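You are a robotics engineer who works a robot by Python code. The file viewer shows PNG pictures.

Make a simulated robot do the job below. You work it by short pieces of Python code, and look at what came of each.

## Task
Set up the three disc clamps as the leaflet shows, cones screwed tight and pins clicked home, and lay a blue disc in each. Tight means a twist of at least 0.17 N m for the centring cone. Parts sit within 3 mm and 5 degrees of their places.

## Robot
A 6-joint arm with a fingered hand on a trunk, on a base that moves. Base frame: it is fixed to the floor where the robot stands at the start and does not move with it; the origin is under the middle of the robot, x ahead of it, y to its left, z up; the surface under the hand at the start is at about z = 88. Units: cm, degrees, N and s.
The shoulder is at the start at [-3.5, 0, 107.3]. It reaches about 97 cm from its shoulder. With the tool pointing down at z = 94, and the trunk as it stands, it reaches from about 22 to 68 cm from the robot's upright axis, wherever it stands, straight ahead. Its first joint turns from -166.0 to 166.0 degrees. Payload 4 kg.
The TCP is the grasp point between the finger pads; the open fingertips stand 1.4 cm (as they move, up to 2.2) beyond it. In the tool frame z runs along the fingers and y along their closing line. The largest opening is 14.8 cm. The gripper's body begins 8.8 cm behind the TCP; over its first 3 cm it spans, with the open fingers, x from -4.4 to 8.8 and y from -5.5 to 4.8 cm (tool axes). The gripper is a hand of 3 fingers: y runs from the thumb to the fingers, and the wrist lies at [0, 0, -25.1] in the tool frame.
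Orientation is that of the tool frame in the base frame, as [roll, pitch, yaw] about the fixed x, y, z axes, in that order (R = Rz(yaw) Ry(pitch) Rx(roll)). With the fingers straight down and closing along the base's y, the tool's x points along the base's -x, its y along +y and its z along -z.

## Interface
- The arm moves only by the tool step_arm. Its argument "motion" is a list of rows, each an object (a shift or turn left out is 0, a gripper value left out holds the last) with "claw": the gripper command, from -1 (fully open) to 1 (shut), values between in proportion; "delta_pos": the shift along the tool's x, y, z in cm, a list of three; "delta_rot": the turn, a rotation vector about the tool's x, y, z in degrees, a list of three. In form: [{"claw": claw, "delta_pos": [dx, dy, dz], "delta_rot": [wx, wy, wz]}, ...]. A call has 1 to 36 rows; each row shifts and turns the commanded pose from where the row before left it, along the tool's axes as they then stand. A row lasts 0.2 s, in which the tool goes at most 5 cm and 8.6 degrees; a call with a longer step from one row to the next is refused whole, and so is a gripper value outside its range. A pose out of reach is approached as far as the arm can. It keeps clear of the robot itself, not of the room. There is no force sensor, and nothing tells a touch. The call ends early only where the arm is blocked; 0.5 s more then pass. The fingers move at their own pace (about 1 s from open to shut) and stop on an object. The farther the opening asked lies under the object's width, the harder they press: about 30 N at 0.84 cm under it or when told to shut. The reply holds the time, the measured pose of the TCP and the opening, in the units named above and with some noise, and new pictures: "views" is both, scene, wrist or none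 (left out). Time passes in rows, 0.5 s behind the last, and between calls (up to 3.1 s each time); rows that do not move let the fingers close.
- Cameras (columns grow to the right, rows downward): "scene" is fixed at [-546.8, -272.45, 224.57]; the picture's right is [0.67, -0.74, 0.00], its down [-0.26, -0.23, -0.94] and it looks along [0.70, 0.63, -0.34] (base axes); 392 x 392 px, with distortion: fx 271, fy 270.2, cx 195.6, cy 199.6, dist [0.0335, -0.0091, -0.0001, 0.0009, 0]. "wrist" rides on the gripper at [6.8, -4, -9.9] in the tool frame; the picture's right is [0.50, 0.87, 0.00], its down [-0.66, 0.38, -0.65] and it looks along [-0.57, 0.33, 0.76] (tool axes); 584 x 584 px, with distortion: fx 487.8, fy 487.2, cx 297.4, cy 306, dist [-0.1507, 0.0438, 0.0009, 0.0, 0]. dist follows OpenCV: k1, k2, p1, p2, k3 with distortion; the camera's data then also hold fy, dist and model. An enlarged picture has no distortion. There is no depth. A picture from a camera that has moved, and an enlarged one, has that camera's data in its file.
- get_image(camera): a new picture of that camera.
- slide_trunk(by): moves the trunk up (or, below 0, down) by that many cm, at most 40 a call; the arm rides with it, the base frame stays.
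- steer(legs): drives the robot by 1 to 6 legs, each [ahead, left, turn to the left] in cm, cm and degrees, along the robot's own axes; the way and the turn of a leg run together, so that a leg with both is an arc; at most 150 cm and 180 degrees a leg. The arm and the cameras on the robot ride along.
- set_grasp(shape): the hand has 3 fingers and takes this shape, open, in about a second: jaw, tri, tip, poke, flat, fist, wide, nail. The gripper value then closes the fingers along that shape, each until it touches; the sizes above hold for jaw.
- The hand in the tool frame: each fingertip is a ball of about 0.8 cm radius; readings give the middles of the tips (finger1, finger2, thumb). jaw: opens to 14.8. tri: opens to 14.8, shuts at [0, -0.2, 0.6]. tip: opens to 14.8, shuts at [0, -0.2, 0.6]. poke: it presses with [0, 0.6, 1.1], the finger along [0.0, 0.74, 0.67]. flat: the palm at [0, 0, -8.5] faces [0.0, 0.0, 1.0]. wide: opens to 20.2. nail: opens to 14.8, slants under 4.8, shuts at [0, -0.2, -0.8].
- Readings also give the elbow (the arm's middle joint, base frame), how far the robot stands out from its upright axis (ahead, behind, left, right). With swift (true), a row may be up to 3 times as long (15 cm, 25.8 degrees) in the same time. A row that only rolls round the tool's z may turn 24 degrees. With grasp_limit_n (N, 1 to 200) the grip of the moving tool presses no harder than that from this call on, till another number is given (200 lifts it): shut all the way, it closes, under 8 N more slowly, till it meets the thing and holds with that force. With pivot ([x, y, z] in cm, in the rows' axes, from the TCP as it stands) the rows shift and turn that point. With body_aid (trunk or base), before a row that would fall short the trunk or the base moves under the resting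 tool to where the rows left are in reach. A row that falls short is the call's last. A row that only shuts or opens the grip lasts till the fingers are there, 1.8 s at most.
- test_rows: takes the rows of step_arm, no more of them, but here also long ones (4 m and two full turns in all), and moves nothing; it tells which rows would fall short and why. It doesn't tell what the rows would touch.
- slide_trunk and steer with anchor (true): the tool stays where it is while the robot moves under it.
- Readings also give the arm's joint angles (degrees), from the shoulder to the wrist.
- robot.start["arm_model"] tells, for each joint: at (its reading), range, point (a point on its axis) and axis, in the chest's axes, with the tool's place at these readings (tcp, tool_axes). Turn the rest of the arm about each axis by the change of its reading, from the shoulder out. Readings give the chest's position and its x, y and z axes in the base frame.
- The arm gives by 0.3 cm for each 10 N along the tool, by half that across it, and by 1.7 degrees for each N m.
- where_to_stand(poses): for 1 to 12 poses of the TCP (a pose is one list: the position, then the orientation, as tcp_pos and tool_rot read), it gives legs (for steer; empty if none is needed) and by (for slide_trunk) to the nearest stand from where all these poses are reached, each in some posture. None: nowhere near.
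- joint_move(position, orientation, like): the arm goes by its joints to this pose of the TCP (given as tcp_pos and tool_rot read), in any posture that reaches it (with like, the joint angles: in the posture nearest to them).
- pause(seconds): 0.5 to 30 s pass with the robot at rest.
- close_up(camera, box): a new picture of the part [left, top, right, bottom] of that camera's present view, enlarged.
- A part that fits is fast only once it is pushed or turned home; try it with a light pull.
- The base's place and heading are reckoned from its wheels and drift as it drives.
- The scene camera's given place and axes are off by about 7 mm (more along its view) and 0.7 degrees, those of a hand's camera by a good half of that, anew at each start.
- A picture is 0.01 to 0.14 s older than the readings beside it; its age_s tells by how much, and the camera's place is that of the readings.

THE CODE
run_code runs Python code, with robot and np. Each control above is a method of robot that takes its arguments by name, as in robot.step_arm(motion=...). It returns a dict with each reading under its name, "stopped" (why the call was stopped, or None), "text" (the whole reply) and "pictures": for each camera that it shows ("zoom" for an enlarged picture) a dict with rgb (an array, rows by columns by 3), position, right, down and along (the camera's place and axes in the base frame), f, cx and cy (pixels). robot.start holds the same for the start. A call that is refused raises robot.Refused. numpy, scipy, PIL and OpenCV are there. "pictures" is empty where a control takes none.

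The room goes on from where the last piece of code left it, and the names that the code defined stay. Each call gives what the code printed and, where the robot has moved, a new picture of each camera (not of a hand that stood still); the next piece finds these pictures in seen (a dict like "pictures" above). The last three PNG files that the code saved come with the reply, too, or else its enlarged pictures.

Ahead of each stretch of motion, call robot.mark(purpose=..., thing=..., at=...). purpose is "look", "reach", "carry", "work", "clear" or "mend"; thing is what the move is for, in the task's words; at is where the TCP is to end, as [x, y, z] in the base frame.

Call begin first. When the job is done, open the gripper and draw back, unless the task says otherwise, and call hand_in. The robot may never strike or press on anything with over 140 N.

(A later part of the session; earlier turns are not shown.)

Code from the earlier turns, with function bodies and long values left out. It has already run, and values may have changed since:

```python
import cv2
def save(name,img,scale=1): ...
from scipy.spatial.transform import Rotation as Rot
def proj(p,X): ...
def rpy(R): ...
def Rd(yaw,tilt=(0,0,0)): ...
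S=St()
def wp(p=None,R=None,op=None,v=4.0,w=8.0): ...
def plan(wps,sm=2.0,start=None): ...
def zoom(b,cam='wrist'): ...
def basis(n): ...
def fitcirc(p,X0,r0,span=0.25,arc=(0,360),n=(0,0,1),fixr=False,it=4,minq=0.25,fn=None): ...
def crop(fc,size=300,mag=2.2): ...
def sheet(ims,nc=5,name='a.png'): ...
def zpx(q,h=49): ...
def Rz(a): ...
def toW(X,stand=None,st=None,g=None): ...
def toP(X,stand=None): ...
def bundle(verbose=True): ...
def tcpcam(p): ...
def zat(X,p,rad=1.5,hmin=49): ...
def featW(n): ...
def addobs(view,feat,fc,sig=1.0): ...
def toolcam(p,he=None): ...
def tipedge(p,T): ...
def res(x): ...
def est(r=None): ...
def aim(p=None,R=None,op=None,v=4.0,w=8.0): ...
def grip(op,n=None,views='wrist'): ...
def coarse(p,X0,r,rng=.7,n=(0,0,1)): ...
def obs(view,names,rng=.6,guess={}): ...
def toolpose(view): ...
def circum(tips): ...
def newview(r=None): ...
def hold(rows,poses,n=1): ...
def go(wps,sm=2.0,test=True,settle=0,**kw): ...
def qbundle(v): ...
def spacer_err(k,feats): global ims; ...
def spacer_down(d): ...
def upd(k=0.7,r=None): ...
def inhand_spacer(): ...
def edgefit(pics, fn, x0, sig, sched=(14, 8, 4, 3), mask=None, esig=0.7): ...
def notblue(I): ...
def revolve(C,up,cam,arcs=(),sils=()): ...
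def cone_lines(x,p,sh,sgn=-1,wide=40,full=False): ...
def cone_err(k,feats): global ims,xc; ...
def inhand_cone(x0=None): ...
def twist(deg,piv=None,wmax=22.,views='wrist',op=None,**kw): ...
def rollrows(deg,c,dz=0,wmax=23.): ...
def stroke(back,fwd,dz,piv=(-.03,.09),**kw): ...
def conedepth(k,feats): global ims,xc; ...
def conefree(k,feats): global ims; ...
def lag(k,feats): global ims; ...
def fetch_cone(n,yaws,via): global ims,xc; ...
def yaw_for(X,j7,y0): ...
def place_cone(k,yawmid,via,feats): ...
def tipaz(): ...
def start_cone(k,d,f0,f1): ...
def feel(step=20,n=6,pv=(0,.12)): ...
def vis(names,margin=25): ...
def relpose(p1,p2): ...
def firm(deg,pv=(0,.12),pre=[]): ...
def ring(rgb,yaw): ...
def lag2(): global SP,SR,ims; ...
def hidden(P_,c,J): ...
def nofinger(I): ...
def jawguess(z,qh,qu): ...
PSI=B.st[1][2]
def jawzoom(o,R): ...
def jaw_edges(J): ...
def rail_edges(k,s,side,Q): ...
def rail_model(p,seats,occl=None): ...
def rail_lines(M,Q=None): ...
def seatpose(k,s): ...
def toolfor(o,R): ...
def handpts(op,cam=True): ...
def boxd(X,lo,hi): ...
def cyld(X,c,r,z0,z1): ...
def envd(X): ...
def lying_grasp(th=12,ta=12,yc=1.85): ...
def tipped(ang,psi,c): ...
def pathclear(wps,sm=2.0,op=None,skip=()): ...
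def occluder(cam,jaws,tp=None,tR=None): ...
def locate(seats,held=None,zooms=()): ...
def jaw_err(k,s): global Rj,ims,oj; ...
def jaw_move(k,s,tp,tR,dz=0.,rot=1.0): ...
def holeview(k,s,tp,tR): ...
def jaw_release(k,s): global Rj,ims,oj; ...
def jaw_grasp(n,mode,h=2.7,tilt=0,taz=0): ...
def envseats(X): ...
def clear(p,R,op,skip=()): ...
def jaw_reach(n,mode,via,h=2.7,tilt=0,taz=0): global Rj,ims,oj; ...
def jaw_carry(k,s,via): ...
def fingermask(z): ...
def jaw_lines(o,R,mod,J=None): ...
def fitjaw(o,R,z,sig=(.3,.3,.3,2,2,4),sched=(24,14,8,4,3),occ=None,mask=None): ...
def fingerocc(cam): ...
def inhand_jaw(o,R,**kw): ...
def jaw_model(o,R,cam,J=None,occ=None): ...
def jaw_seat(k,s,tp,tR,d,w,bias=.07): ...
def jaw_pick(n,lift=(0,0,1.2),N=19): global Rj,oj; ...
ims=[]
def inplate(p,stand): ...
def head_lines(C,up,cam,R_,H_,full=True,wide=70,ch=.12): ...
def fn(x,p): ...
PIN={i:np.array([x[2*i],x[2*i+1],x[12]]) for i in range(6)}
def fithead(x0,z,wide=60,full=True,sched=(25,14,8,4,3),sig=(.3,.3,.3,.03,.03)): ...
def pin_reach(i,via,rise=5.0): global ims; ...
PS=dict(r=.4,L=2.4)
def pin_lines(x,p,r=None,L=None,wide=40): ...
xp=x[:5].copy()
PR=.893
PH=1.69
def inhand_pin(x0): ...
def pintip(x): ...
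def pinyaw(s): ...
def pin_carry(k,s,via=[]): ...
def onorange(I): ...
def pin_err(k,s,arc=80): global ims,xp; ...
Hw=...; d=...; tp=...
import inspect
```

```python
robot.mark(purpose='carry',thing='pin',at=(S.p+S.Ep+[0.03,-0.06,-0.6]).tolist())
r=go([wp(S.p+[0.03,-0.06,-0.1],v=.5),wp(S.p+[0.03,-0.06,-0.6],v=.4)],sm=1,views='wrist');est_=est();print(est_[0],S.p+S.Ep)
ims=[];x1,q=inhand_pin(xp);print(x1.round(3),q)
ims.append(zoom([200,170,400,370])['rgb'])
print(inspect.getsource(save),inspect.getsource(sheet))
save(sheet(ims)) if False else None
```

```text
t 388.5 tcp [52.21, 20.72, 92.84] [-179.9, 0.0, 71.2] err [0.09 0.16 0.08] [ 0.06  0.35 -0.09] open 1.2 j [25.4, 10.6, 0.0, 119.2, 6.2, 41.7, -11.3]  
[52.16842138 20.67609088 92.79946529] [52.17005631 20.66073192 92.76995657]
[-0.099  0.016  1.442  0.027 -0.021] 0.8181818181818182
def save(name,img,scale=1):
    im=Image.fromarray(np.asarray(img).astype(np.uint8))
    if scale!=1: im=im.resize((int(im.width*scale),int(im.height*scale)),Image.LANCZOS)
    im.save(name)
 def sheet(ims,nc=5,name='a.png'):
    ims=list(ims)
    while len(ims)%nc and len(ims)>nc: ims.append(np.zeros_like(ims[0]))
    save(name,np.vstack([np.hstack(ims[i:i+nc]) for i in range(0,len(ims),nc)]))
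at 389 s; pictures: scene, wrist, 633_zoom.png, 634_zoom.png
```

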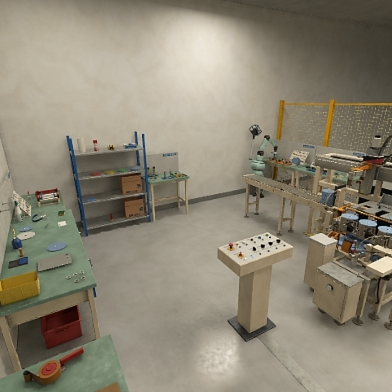

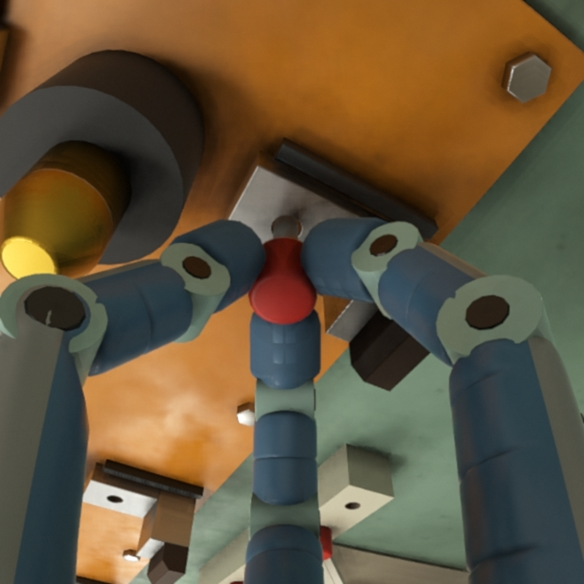

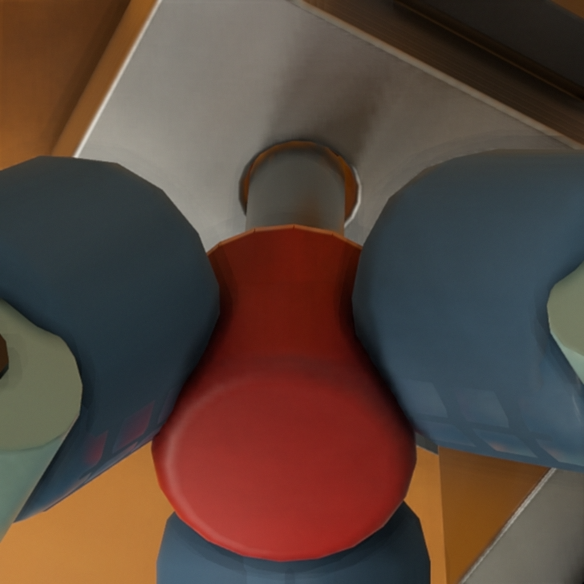

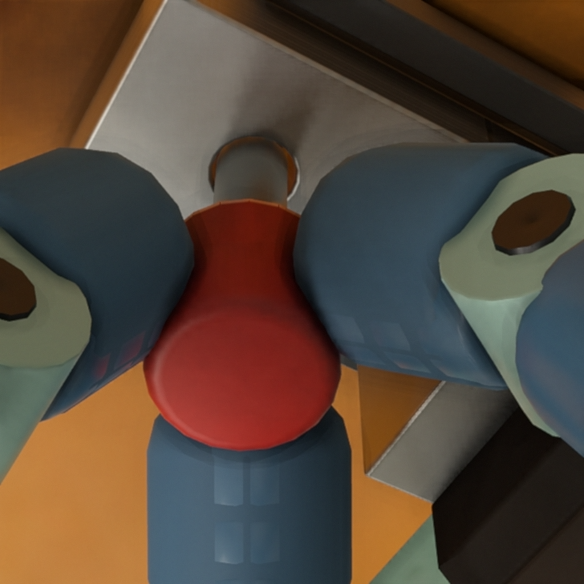

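```python
r=go([wp(S.p+[0,0,-0.45],v=.5)],sm=1,views='wrist')
ims=[];x1,q=inhand_pin(xp);print(x1.round(3),q)
pe,Re=est();print(toP(pe))
W_=[wp(None,None,op=1.9),wp(S.p+[0,0,2.0],v=1.5)]
print(pathclear(W_))
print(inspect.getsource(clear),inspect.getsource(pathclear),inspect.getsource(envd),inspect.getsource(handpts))
sheet([ims[0],zoom([200,170,400,370])['rgb']])
```

```text
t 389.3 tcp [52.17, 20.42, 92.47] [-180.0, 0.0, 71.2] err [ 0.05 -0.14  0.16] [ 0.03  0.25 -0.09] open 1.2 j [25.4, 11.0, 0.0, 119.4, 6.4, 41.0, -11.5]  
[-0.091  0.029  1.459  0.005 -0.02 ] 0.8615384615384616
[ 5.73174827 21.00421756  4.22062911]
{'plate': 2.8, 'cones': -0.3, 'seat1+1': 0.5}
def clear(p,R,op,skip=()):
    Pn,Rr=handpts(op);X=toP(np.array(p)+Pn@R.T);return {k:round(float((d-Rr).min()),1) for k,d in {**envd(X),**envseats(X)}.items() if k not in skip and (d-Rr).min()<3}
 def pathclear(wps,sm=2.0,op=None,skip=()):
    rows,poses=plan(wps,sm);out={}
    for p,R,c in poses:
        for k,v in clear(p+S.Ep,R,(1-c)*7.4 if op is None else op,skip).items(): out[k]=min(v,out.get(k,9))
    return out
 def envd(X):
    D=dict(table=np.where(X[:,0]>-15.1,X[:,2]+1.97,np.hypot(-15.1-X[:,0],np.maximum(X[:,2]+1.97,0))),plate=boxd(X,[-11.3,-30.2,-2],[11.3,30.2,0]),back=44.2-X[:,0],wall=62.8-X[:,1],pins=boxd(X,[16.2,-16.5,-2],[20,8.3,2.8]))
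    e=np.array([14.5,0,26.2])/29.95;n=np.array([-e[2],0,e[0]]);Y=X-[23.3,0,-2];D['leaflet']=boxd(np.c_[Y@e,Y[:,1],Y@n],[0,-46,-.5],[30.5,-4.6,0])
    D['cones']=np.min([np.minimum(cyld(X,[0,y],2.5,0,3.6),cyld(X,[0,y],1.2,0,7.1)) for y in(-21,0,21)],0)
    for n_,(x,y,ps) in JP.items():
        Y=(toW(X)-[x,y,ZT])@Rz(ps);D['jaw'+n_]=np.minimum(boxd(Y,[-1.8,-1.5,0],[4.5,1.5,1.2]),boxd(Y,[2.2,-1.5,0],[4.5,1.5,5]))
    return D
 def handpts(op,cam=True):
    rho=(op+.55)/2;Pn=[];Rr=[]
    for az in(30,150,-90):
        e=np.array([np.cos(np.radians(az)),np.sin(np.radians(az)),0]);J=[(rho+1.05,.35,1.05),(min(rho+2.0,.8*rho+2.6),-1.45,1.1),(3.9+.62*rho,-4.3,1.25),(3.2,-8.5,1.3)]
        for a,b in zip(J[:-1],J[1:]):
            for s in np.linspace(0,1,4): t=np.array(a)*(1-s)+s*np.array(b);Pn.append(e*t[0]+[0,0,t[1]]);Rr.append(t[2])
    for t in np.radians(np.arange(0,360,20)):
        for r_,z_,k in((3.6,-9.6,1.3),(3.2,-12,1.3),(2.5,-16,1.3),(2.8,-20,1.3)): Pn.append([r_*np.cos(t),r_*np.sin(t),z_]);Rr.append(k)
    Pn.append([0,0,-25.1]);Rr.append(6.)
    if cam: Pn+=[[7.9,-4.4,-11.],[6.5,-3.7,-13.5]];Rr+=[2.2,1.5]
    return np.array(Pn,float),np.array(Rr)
at 389 s; pictures: scene, wrist, a.png
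```

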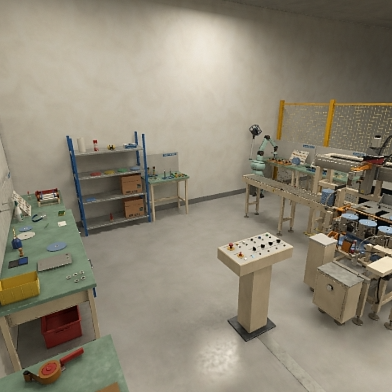

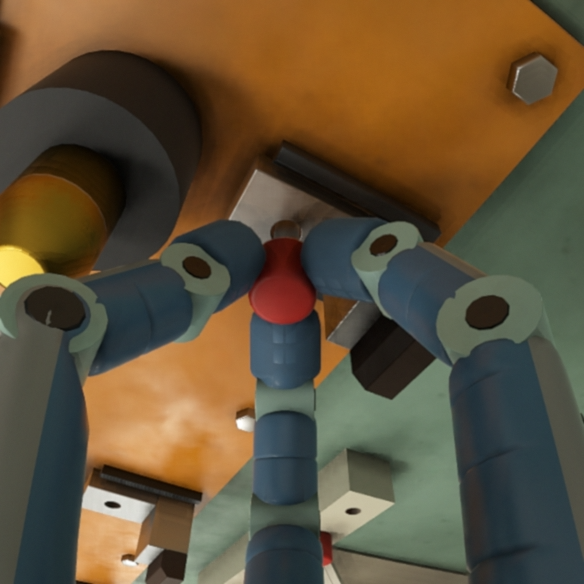

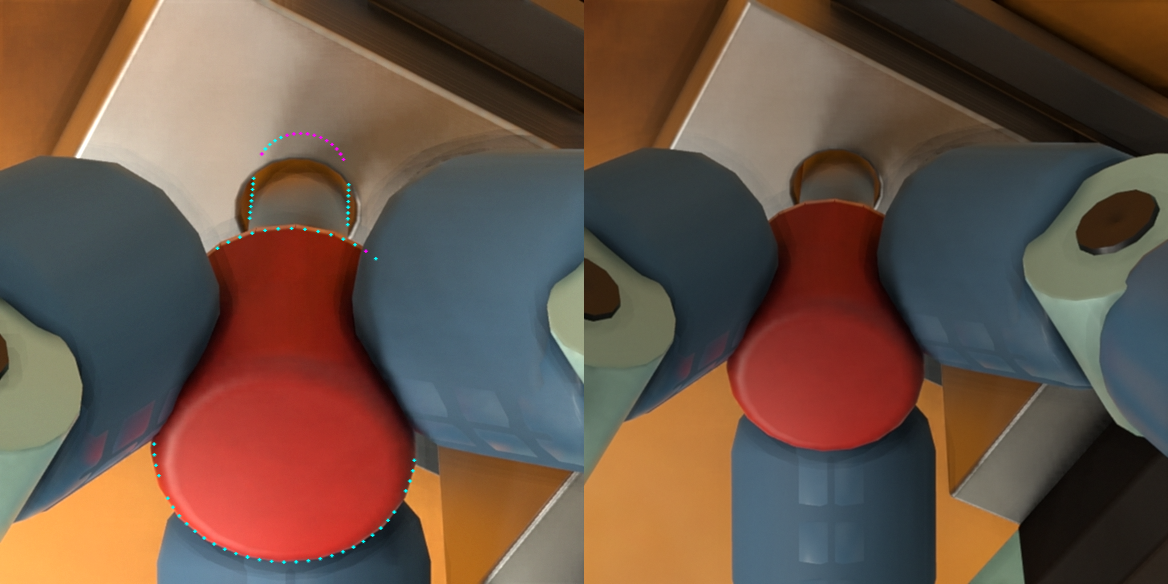

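```python
robot.mark(purpose='work',thing='pin (let it sink, then press home)',at=(S.p+S.Ep+[0,0,1.9]).tolist())
r=grip(1.8,views='none')
r=go([wp(S.p+[0,0,1.9],v=1.5)],sm=1,views='wrist');pe,Re=upd()
ims=[]
o,R=seatpose(1,1)
tp,tR,q2=locate([(a,b) for a in(1,2,3) for b in(1,-1)],None,[(o+R@[1,0,0],4.5)]);ims=ims[-1:]
z=toolcam(zoom([225,165,355,295]));ims.append(z['rgb'])
sheet(ims)
```

```text
t 390.1 tcp [52.14, 20.41, 92.45] [-180.0, 0.0, 71.2] err [ 0.02 -0.15  0.14] [ 0.03  0.25 -0.09] open 1.63 j [25.5, 11.0, 0.0, 119.4, 6.3, 41.0, -11.5]  
 tips [[1.42, 0.79, 0.57], [-1.35, 0.78, 0.57], [0.05, -1.7, 0.73]]
t 391.2 tcp [52.07, 20.58, 94.3] [-180.0, 0.0, 71.2] err [-0.05  0.02  0.09] [ 0.03  0.25 -0.09] open 1.75 j [25.7, 9.1, 0.0, 118.5, 6.1, 43.9, -11.4]  
 est [52.05 20.61 94.27] [-179.95, -0.05, 71.15] resid [-0.12 -0.05  0.05] [ 0.05  0.02 -0.07]
 locate [ 0.06 -0.1  -0.07 -0.04  0.    0.14] 0.92
at 391 s; pictures: scene, wrist, a.png
```

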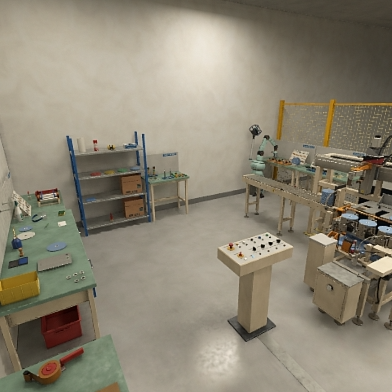

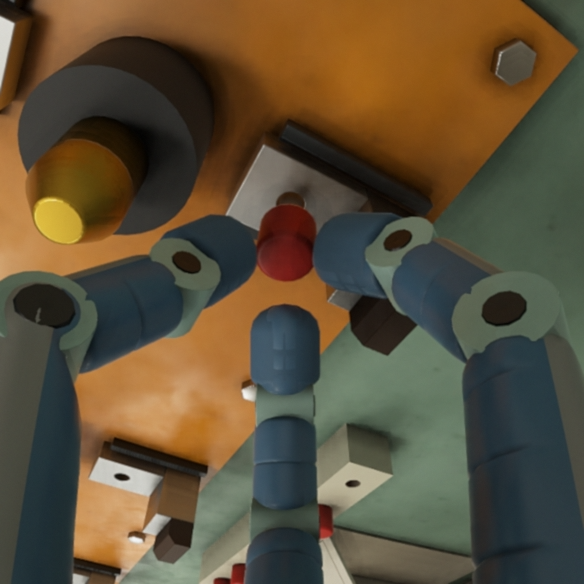

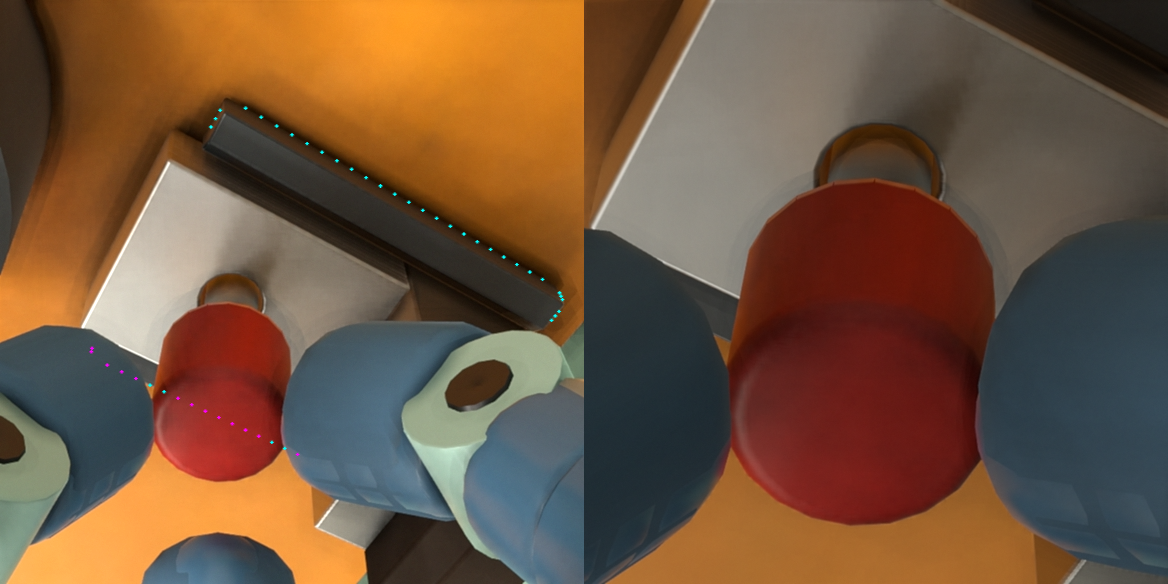

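```python
def pin_state(k,s,h0=(1.2,2.0,2.7),full=True):
    # head bottom height above plate, with the head on the hole's axis
    global ims
    o,R=seatpose(k,s);ims=[]
    tp,tR,q2=locate([(a,b) for a in(1,2,3) for b in(1,-1)],None,[(o+R@[1,0,0],4.5)]);ims=[]
    Hc=tR.T@(o+[0,0,2.6]-tp);z=toolcam(zpx(proj(toolcam(S.last['pictures']['wrist']),Hc)[0],62));n=tR.T@[0,0,1.]
    def fn(x,p): return head_lines(tR.T@(o+x-tp),n,p['position'],PR,PH,full,60)
    C=[]
    for h in h0:
        x,q,oo=edgefit(z,fn,np.array([0,0,h],float),[.06,.06,1.],sched=(20,12,8,4,3));C.append((q,x,oo[0]));print('  ',x.round(2),round(q,2))
    q,x,im=max(C,key=lambda t:t[0]);ims.append(im);return x,q,tp,tR
x,q,tp,tR=pin_state(1,1);sheet(ims);print(PR,PH,PS)
```

```text
locate [ 0.06 -0.1  -0.07 -0.03 -0.01  0.13] 0.92
   [-0.09 -0.02  1.61] 0.69
   [-0.09 -0.02  2.08] 0.55
   [-0.12 -0.06  2.66] 0.71
0.893 1.69 {'r': 0.398, 'L': 2.33}
at 391 s; pictures: a.png
```

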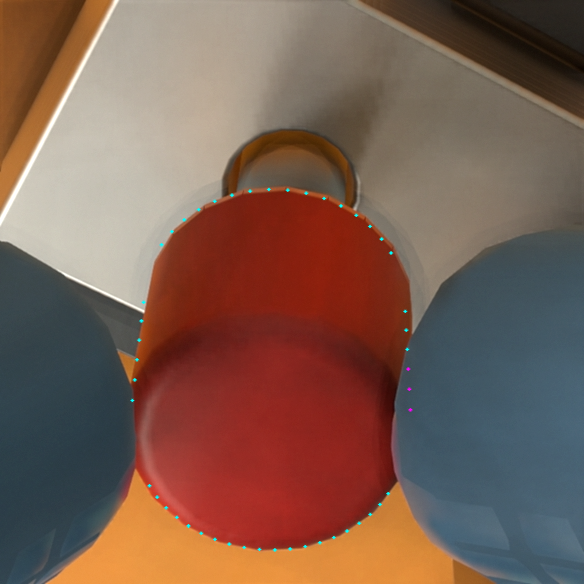

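```python
o,R=seatpose(1,1);print(tp-o)
dxy=(o-tp)*[1,1,0]
p0=S.p+dxy
zt=S.p[2]+(o[2]-tp[2])  # commanded z at which TCP is on the plate
robot.mark(purpose='work',thing='pin (press home)',at=(o+[0,0,4.1]).tolist())
r=go([wp(p0,op=0.3,v=1.0)],sm=1,views='none',grasp_limit_n=30)
print(r['fingertips'])
r=go([wp([p0[0],p0[1],zt+3.4],v=.6)],sm=1,views='wrist',settle=1);pe,Re=est();print(r['fingertips'],'give',pe-(S.p+S.Ep),'z',pe[2]-o[2])
save('a.png',zoom([205,165,385,345])['rgb'])
```

```text
[-0.15379532  0.0424464   6.06126887]
t 392.7 tcp [52.2, 20.52, 94.27] [-180.0, 0.0, 71.2] err [-0.08  0.    0.06] [ 0.03  0.25 -0.09] open 0.46 j [25.5, 9.2, 0.0, 118.3, 6.0, 43.9, -11.1]  
[[0.79, 0.4, 0.52], [-0.69, 0.48, 0.48], [-0.01, -0.98, 0.48]]
t 394.1 tcp [52.24, 20.47, 92.06] [-180.0, 0.0, 71.2] err [-0.04 -0.05  0.51] [ 0.03  0.25 -0.09] open 0.39 j [25.3, 11.6, 0.0, 119.2, 6.3, 40.6, -11.4]  
[[0.84, 0.49, 0.61], [-0.93, 0.54, 0.62], [0.02, -0.81, 0.5]] give [ 0.02811675 -0.08966155  0.53392695] z 3.937292782983917
at 394 s; pictures: scene, wrist, a.png
```

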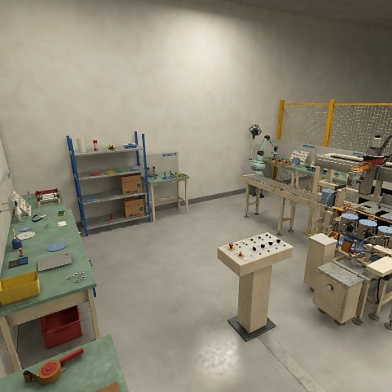

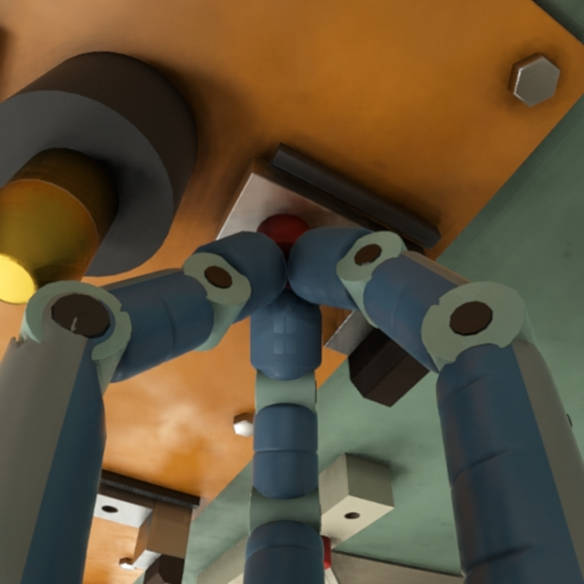

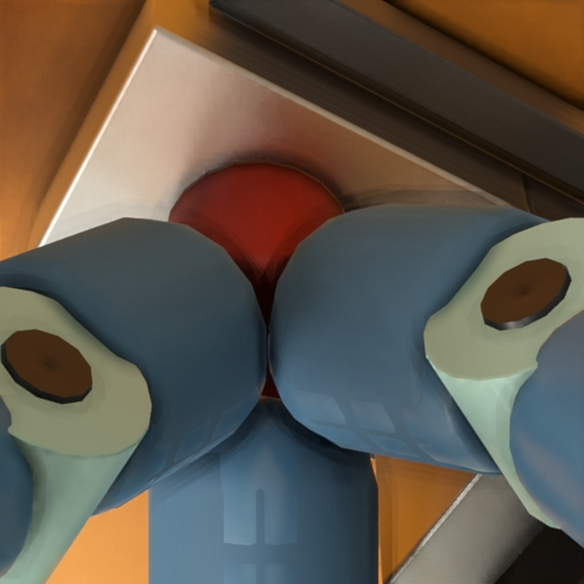

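```python
def pin_low(k,s,wide=45):
    global ims
    o,R=seatpose(k,s);ims=[]
    tp,tR,q2=locate([(a,b) for a in(1,2,3) for b in(1,-1)],None,[(o+R@[1,0,0],4.5)]);ims=ims[-1:]
    H=tR.T@(o+[0,0,1.2]-tp);z=toolcam(zpx(proj(toolcam(S.last['pictures']['wrist']),H)[0],55));n=tR.T@[0,0,1.]
    def fn(x,p): return revolve(tR.T@(o+x-tp),n,p['position'],arcs=[(PR,0,-wide,wide,24)],sils=[])
    C=[edgefit(z,fn,np.array([0,0,h],float),[.03,.03,1.],sched=(16,10,6,4,3)) for h in(1.2,1.5,1.9)]
    print([(c[0].round(2),round(c[1],2)) for c in C]);x,q,oo=max(C,key=lambda t:t[1]);ims.append(oo[0]);return x,q,tp
x,q,tp=pin_low(1,1);print(tp-o);sheet(ims)
```

```text
locate [ 0.    0.16 -0.06  0.06 -0.03  0.03] 0.97
[(array([0.04, 0.01, 1.21]), 0.75), (array([0.  , 0.  , 1.22]), 0.83), (array([0.  , 0.  , 1.94]), 1.0)]
[0.06686187 0.04962125 3.90693546]
at 394 s; pictures: a.png
```

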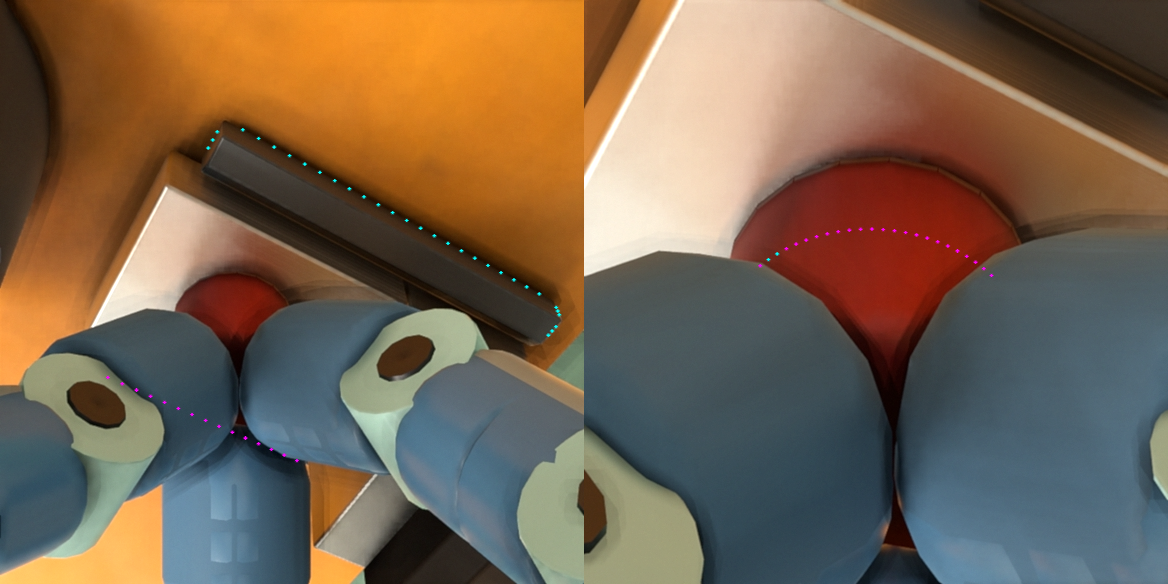

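```python
U=Rz(PSI)@[1,0,0.]
robot.mark(purpose='work',thing='pin (check with a light pull)',at=(o+[0,0,3.55]).tolist())
pc=np.array([p0[0],p0[1],zt])+np.array([-.05,-.03,0])
r=go([wp(pc+[0,0,4.3],v=1.0),wp(pc+.12*U+[0,0,4.3],op=1.55),wp(pc+.12*U+[0,0,3.55],v=.8)],sm=1,views='wrist',settle=1);pe,Re=est();print(r['fingertips'],'give',(pe-(S.p+S.Ep)).round(2),'z',pe[2]-o[2])
i0=zoom([205,165,385,345])['rgb']
r=grip(None,5);pe,Re=est();print('give',(pe-(S.p+S.Ep)).round(2))
i1=zoom([205,165,385,345])['rgb'];sheet([i0,i1])
```

```text
t 395.2 tcp [52.32, 20.47, 91.89] [-179.9, 0.0, 71.2] err [-0.02  0.02  0.19] [ 0.06  0.35 -0.09] open 1.54 j [25.4, 11.9, 0.0, 119.3, 6.4, 40.3, -11.6]  
[[1.36, 0.79, 0.66], [-1.39, 0.79, 0.62], [-0.02, -1.54, 0.59]] give [-0.05 -0.03  0.11] z 3.6584497977563046
t 396.1 tcp [52.25, 20.51, 91.95] [-180.0, 0.0, 71.2] err [-0.09  0.06  0.25] [ 0.03  0.25 -0.09] open 1.15 j [25.4, 11.8, 0.0, 119.3, 6.4, 40.3, -11.6]  
 tips [[0.82, 0.49, 0.43], [-0.77, 0.46, 0.37], [0.01, -0.99, 0.36]]
give [-0.03 -0.01  0.18]
at 396 s; pictures: scene, wrist, a.png
```

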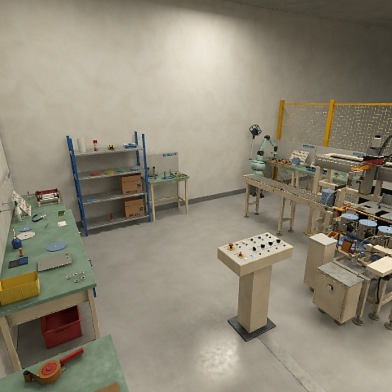

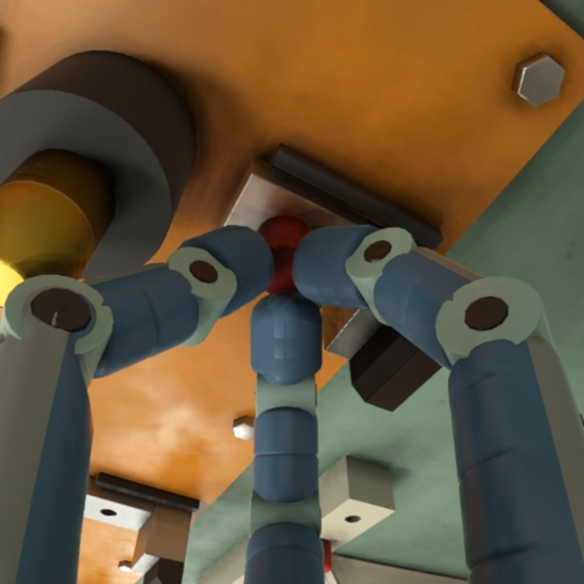

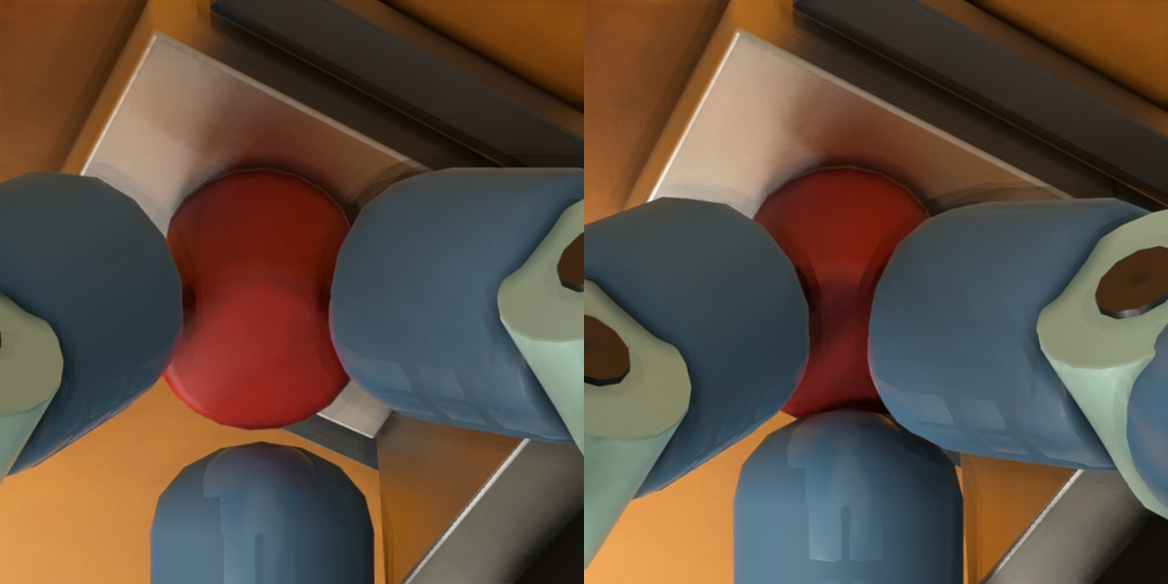

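```python
from scipy.optimize import minimize
def fing(az,rad,n=14):
    e=np.array([np.cos(np.radians(az)),np.sin(np.radians(az)),0]);rho=rad-1.05
    J=[(rad,.35,1.05),(min(rho+2.0,.8*rho+2.6),-1.45,1.1),(3.9+.62*rho,-4.3,1.25)];Pn=[];Rr=[]
    for a,b in zip(J[:-1],J[1:]):
        for s in np.linspace(0,1,n): t=np.array(a)*(1-s)+s*np.array(b);Pn.append(e*t[0]+[0,0,t[1]]);Rr.append(t[2])
    return np.array(Pn),np.array(Rr)
def coned(X):
    r=np.hypot(X[:,0],X[:,1]);P=np.c_[r,X[:,2]];V=np.array([[1.2,3.6],[1.2,6.0],[.6,7.05],[0,7.05]]);d=[]
    for a,b in zip(V[:-1],V[1:]): t=np.clip((P-a)@(b-a)/((b-a)@(b-a)),0,1);d.append(np.linalg.norm(P-a-np.outer(t,b-a),axis=1))
    return np.min(d,0)
def seatclear(p,R,rad):
    out=[]
    for az in(-90,30,150):
        Pn,Rr=fing(az,rad);X=p+Pn@R.T
        D=dict(sp=cyld(X,[0,0],2.5,0,3.6),cone=coned(X),base=boxd(X,[4,-1.5,0],[8,1.5,1.2]),step=boxd(X,[8,-1.5,0],[10.3,1.5,3.6]),pad=boxd(X,[8.95,-1.5,3.6],[10.3,1.5,5]),head=cyld(X,[5.8,0],.773,1.2,2.77)-.12)
        out.append((round(X[0,2],2),{k:round(float((d-Rr).min()),2) for k,d in D.items() if (d-Rr).min()<.35}))
    return out
for tilt in(0,5,8,11,14):
  for z in(3.3,3.1,2.9):
    R_=Rot.from_rotvec([0,np.radians(tilt),0]).as_matrix()@Rd(90)
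    p_=np.array([5.8,0,z]);p_[0]-=(R_@[0,0,.35])[0]
    print(tilt,z,seatclear(p_,R_,2.03))
```

```text
0 3.3 [(np.float64(2.95), {'sp': -0.26, 'cone': -0.37, 'head': 0.1}), (np.float64(2.95), {'step': 0.09, 'head': 0.1}), (np.float64(2.95), {'step': 0.09, 'head': 0.1})]
0 3.1 [(np.float64(2.75), {'sp': -0.36, 'cone': -0.48, 'head': 0.09}), (np.float64(2.75), {'step': 0.08, 'head': 0.09}), (np.float64(2.75), {'step': 0.08, 'head': 0.09})]
0 2.9 [(np.float64(2.55), {'sp': -0.45, 'cone': -0.57, 'base': 0.32, 'head': 0.09}), (np.float64(2.55), {'base': 0.32, 'step': 0.08, 'head': 0.09}), (np.float64(2.55), {'base': 0.32, 'step': 0.08, 'head': 0.09})]
5 3.3 [(np.float64(3.13), {'sp': -0.08, 'cone': 0.08, 'head': 0.13}), (np.float64(2.86), {'step': 0.03, 'head': 0.09}), (np.float64(2.86), {'step': 0.03, 'head': 0.09})]
5 3.1 [(np.float64(2.93), {'sp': -0.16, 'cone': -0.01, 'head': 0.09}), (np.float64(2.66), {'step': 0.02, 'head': 0.09}), (np.float64(2.66), {'step': 0.02, 'head': 0.09})]
5 2.9 [(np.float64(2.73), {'sp': -0.24, 'cone': -0.1, 'head': 0.08}), (np.float64(2.46), {'base': 0.24, 'step': 0.02, 'head': 0.09}), (np.float64(2.46), {'base': 0.24, 'step': 0.02, 'head': 0.09})]
8 3.3 [(np.float64(3.24), {'sp': 0.02, 'cone': 0.32, 'head': 0.15}), (np.float64(2.81), {'step': -0.0, 'head': 0.08}), (np.float64(2.81), {'step': -0.0, 'head': 0.08})]
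8 3.1 [(np.float64(3.04), {'sp': -0.05, 'cone': 0.24, 'head': 0.1}), (np.float64(2.61), {'step': -0.01, 'head': 0.08}), (np.float64(2.61), {'step': -0.01, 'head': 0.08})]
8 2.9 [(np.float64(2.84), {'sp': -0.12, 'cone': 0.17, 'head': 0.07}), (np.float64(2.41), {'base': 0.19, 'step': -0.01, 'head': 0.08}), (np.float64(2.41), {'base': 0.19, 'step': -0.01, 'head': 0.08})]
11 3.3 [(np.float64(3.34), {'sp': 0.11, 'head': 0.18}), (np.float64(2.76), {'step': -0.04, 'head': 0.08}), (np.float64(2.76), {'step': -0.04, 'head': 0.08})]
11 3.1 [(np.float64(3.14), {'sp': 0.05, 'head': 0.11}), (np.float64(2.56), {'base': 0.34, 'step': -0.04, 'head': 0.08}), (np.float64(2.56), {'base': 0.34, 'step': -0.04, 'head': 0.08})]
11 2.9 [(np.float64(2.94), {'sp': -0.01, 'head': 0.06}), (np.float64(2.36), {'base': 0.14, 'step': -0.04, 'head': 0.08}), (np.float64(2.36), {'base': 0.14, 'step': -0.04, 'head': 0.08})]
14 3.3 [(np.float64(3.45), {'sp': 0.19, 'head': 0.21}), (np.float64(2.71), {'step': -0.06, 'head': 0.07}), (np.float64(2.71), {'step': -0.06, 'head': 0.07})]
14 3.1 [(np.float64(3.25), {'sp': 0.14, 'head': 0.12}), (np.float64(2.51), {'base': 0.29, 'step': -0.07, 'head': 0.07}), (np.float64(2.51), {'base': 0.29, 'step': -0.07, 'head': 0.07})]
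14 2.9 [(np.float64(3.05), {'sp': 0.09, 'head': 0.06}), (np.float64(2.31), {'base': 0.09, 'step': -0.07, 'head': 0.07}), (np.float64(2.31), {'base': 0.09, 'step': -0.07, 'head': 0.07})]
at 396 s; pictures: none, as the robot has not moved
```

```python
Rv=S.R.copy()
def leanR(s,a,R): return Rot.from_rotvec(np.radians(a*s)*(Rz(PSI)@[0,1,0.])).as_matrix()@R
Rl=leanR(1,10.5,Rv);pl=pc+.07*U
r=go([wp(pl+[0,0,3.75],op=1.5),wp(pl+[0,0,3.7],Rl),wp(pl+[0,0,2.95],v=.7)],sm=1,views='wrist',settle=1);pe,Re=est();print(r['fingertips'],'give',(pe-(S.p+S.Ep)).round(2),'z',pe[2]-o[2])
i0=zoom([205,185,385,365])['rgb']
r=grip(None,5);pe,Re=est();print('give',(pe-(S.p+S.Ep)).round(2))
i1=zoom([205,185,385,365])['rgb']
x,q,tp=pin_low(1,1,35);print(tp-o)
sheet([i0,i1,ims[-1]])
```

```text
t 397.7 tcp [52.2, 20.55, 91.12] [-169.6, -0.2, 71.2] err [-0.09  0.08  0.02] [ 0.18  0.1  -0.08] open 1.47 j [24.7, 18.1, 0.0, 111.0, 3.9, 52.6, -9.0]  
[[1.91, 1.1, 0.87], [-1.39, 0.81, 0.61], [-0.04, -1.61, 0.6]] give [-0.07  0.01  0.01] z 2.9592555363217627
t 398.4 tcp [52.22, 20.6, 91.1] [-169.6, -0.1, 71.2] err [-0.07  0.13 -0.  ] [ 0.08  0.13 -0.08] open 1.47 j [24.6, 18.1, 0.0, 111.0, 3.8, 52.5, -8.9]  
 tips [[1.29, 0.69, 0.6], [-1.45, 0.8, 0.51], [-0.05, -1.51, 0.66]]
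give [-0.04  0.08 -0.03]
 locate [ 0.03 -0.06  0.04  0.04 -0.    0.03] 0.85
[(array([-0.01,  0.  ,  1.28]), 0.93), (array([-0.01,  0.  ,  1.28]), 1.0), (array([ 0.  , -0.  ,  2.07]), 0.5)]
[0.02188825 0.04116137 2.92511298]
at 398 s; pictures: scene, wrist, a.png
```

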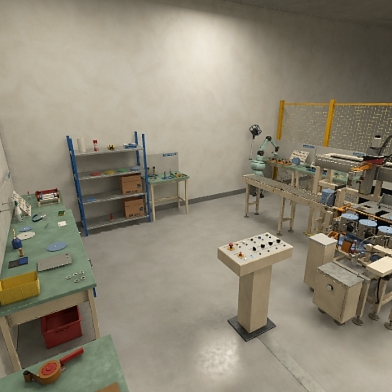

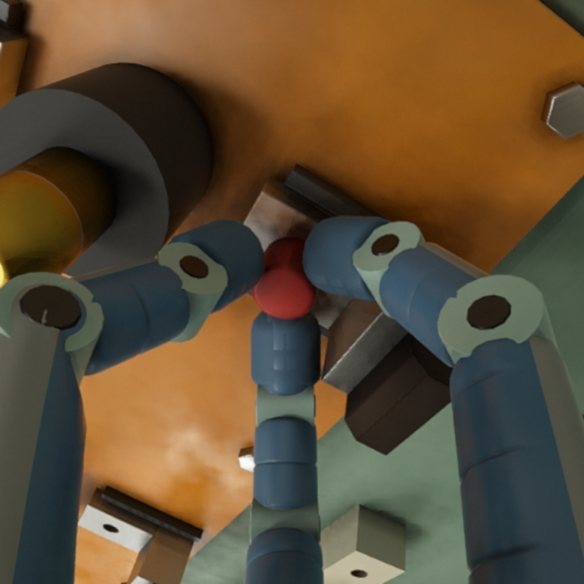

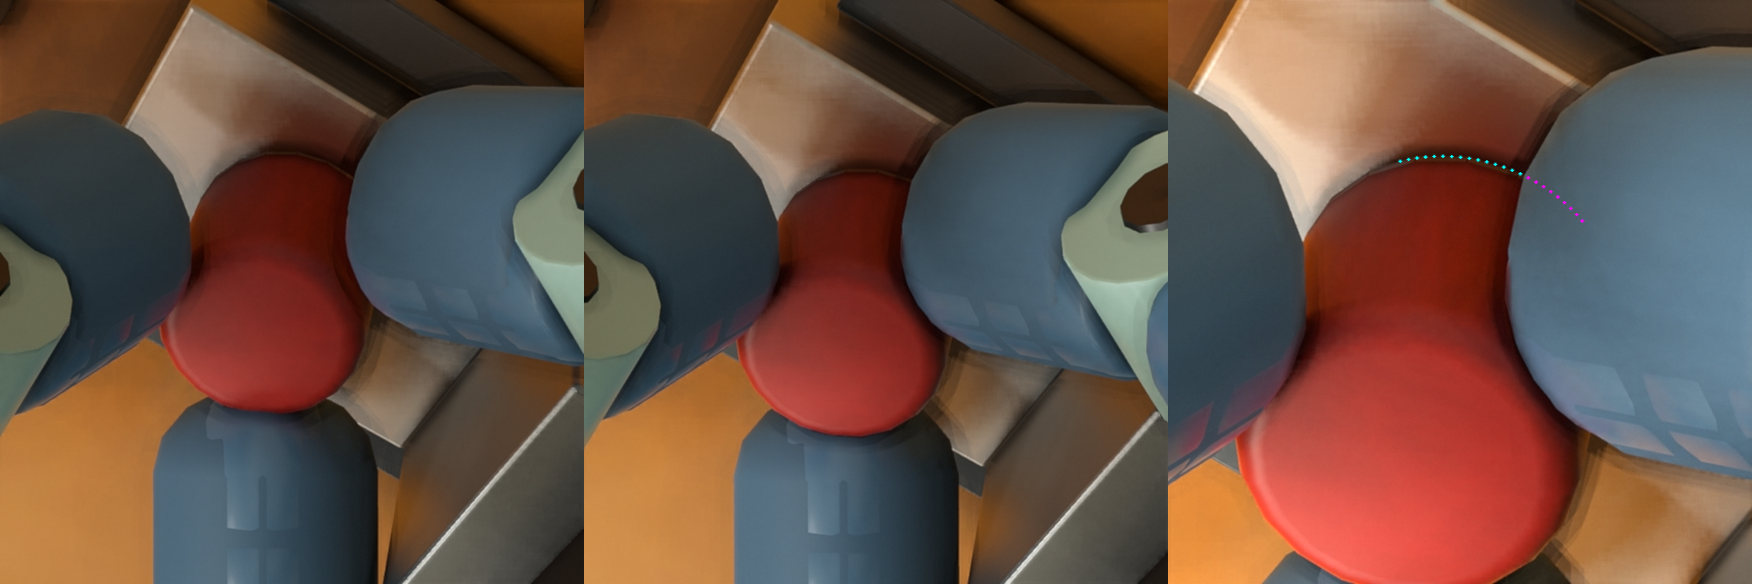

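```python
i0=zoom([205,165,385,345])['rgb']
r=go([wp(S.p+[0,0,.5],v=.5)],sm=1,views='wrist');pe,Re=est();print(r['fingertips'],'give',(pe-(S.p+S.Ep)).round(2),'z',pe[2]-o[2])
i1=zoom([205,165,385,345])['rgb']
x,q,tp=pin_low(1,1,30);print(tp-o)
sheet([i0,i1,ims[-1]])
```

```text
t 399.2 tcp [52.3, 20.59, 91.56] [-169.7, -0.1, 71.2] err [ 0.01  0.12 -0.04] [ 0.05  0.03 -0.08] open 1.35 j [24.7, 17.7, 0.0, 110.7, 3.8, 53.1, -8.9]  
[[1.18, 0.7, 0.61], [-1.3, 0.82, 0.55], [-0.02, -1.29, 0.49]] give [ 0.11  0.01 -0.05] z 3.4034724016488695
 locate [-0.18  0.03 -0.07  0.02 -0.    0.03] 0.89
[(array([ 0.01, -0.  ,  1.24]), 1.0), (array([ 0.01, -0.  ,  1.24]), 1.0), (array([-0.  ,  0.  ,  1.82]), 0.5)]
[0.07036647 0.0299809  3.35852056]
at 399 s; pictures: scene, wrist, a.png
```

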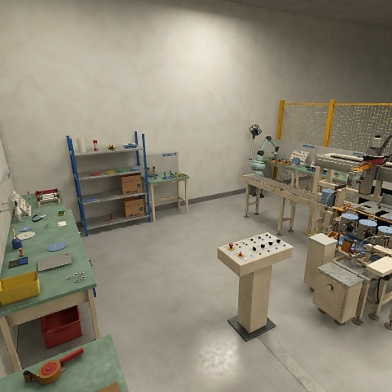

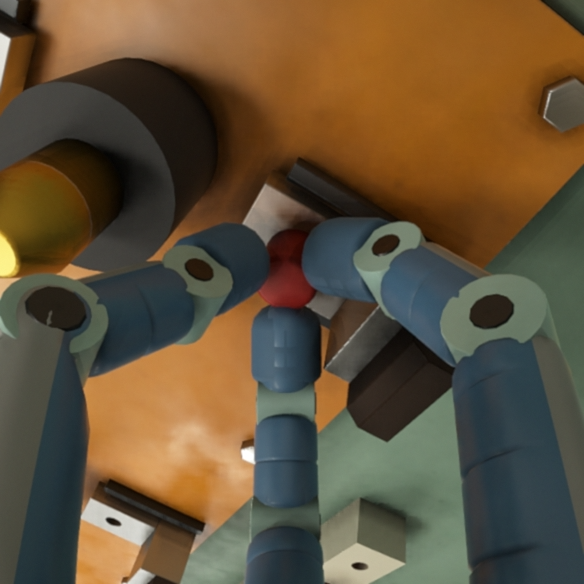

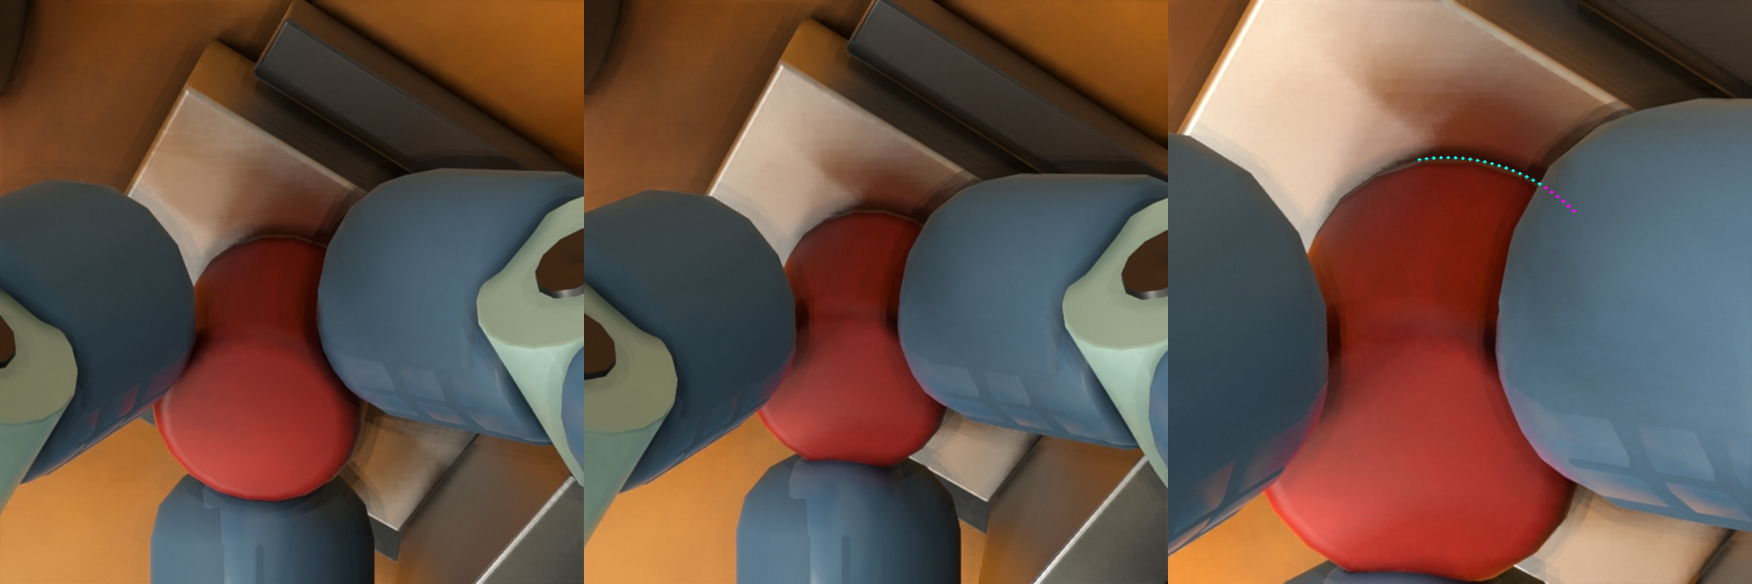

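```python
robot.mark(purpose='work',thing='pin (press home)',at=(o+[0,0,3.9]).tolist())
r=go([wp(pc+[0,0,4.0],op=1.4,v=1),wp(pc+[0,0,4.5],Rv,v=1),wp(None,op=.3)],sm=1,views='none',grasp_limit_n=30)
r=go([wp(pc+[0,0,2.8],v=.6)],sm=1,views='wrist',settle=1);pe,Re=est();print(r['fingertips'],'give',(pe-(S.p+S.Ep)).round(2),'z',pe[2]-o[2])
x,q,tp=pin_low(1,1,35);print(tp-o)
sheet(ims)
```

```text
t 400.5 tcp [52.23, 20.54, 92.67] [-179.9, 0.0, 71.1] err [0.   0.05 0.02] [ 0.06  0.35 -0.19] open 0.51 j [25.5, 11.0, 0.0, 118.8, 6.3, 41.8, -11.4]  
t 402.0 tcp [52.28, 20.43, 92.14] [179.6, 0.1, 71.2] err [ 0.05 -0.06  1.19] [-0.2  -0.09 -0.09] open 0.66 j [25.3, 11.5, 0.0, 119.4, 6.4, 40.1, -11.5]  
[[0.74, 0.54, 0.45], [-0.93, 0.55, 0.4], [0.0, -0.89, 0.54]] give [ 0.11 -0.02  1.22] z 4.025617328266122
 locate [ 0.01 -0.08 -0.06  0.02 -0.01  0.02] 0.97
numpy/_core/fromnumeric.py:3860: RuntimeWarning: Mean of empty slice.
  return _methods._mean(a, axis=axis, dtype=dtype,
numpy/_core/_methods.py:144: RuntimeWarning: invalid value encountered in scalar divide
  ret = ret.dtype.type(ret / rcount)
[(array([0.02, 0.  , 1.23]), 0.83), (array([0.02, 0.  , 1.23]), 0.83), (array([0. , 0. , 1.9]), nan)]
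[0.12626952 0.04891863 4.03169744]
at 402 s; pictures: scene, wrist, a.png
```

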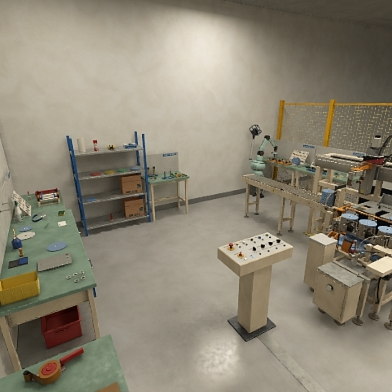

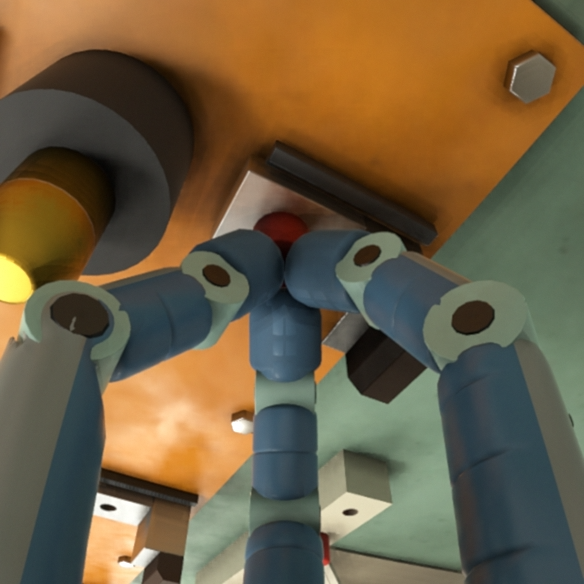

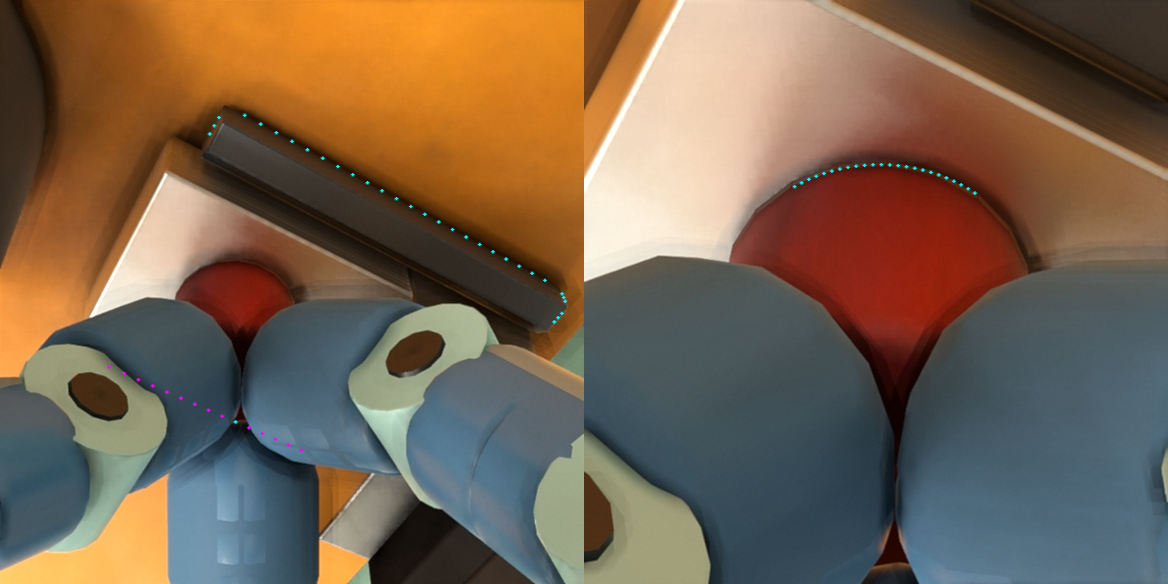

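```python
x,q=pin_reach(4,[wp(S.p+[0,0,5.2],v=3)],rise=0);sheet(ims)
```

```text
{'plate': 2.1, 'cones': -0.5, 'seat1+1': 0.3, 'table': 2.9, 'seat2+1': 3.0}
Traceback (most recent call last):
  File "code122", line 1, in <module>
    x,q=pin_reach(4,[wp(S.p+[0,0,5.2],v=3)],rise=0);sheet(ims)
        ~~~~~~~~~^^^^^^^^^^^^^^^^^^^^^^^^^^^^^^^^^^
  File "code104", line 9, in pin_reach
    W_=via+[aim(X+[0,0,6],R,op=2.4),aim(X,R,v=1.5)];c=pathclear(W_,skip=('pins',));print(c);assert min(list(c.values())+[9])>.1
                                                                                                   ^^^^^^^^^^^^^^^^^^^^^^^^^^^^
AssertionError
at 402 s; pictures: none, as the robot has not moved
```

```python
def pathclear2(wps,sm=2.0,op=None,skip=(),zmin=4.6):
    rows,poses=plan(wps,sm);out={}
    for p,R,c in poses:
        if np.linalg.norm((p-S.p)[:2])<.6 and toP(p+S.Ep)[2]<zmin: continue
        for k,v in clear(p+S.Ep,R,(1-c)*7.4 if op is None else op,skip).items(): out[k]=min(v,out.get(k,9))
    return out
def pin_reach(i,via,yaw=118):
    global ims
    X=toW(PIN[i])+[0,0,1.5];R=Rd(PSI+yaw)
    W_=via+[aim(X+[0,0,6],R,op=2.4),aim(X,R,v=1.5)];c=pathclear2(W_,skip=('pins',));print(c);assert min(list(c.values())+[9])>.1
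    robot.mark(purpose='reach',thing='pin',at=X.tolist())
    r=go(W_,views='wrist',settle=1);pe,Re=upd()
    z=toolcam(zoom([225,205,345,325]));x,q,o=fithead(np.r_[Re.T@(toW(PIN[i])-pe),0,0],z,sig=(.3,.3,.3,.003,.003));ims=[o[0]];print('head',x.round(2),round(q,2));return x,q
x,q=pin_reach(4,[wp(S.p+[0,0,5.6],v=3)]);sheet(ims)
```

```text
{'cones': 0.6, 'seat1+1': 1.2, 'table': 2.9, 'seat2+1': 3.0}
t 405.1 tcp [58.35, -1.6, 90.53] [-179.9, -0.1, 99.4] err [0.15 0.01 0.06] [0.13 0.39 0.06] open 2.29 j [42.7, 36.1, 0.0, 81.0, 8.0, 56.1, -56.6]  
 est [58.27 -1.48 90.51] [-179.94, -0.16, 99.38] resid [ 0.1   0.06 -0.  ] [0.15 0.09 0.13]
head [-0.13 -0.01  1.64  0.   -0.  ] 0.75
at 405 s; pictures: scene, wrist, a.png
```

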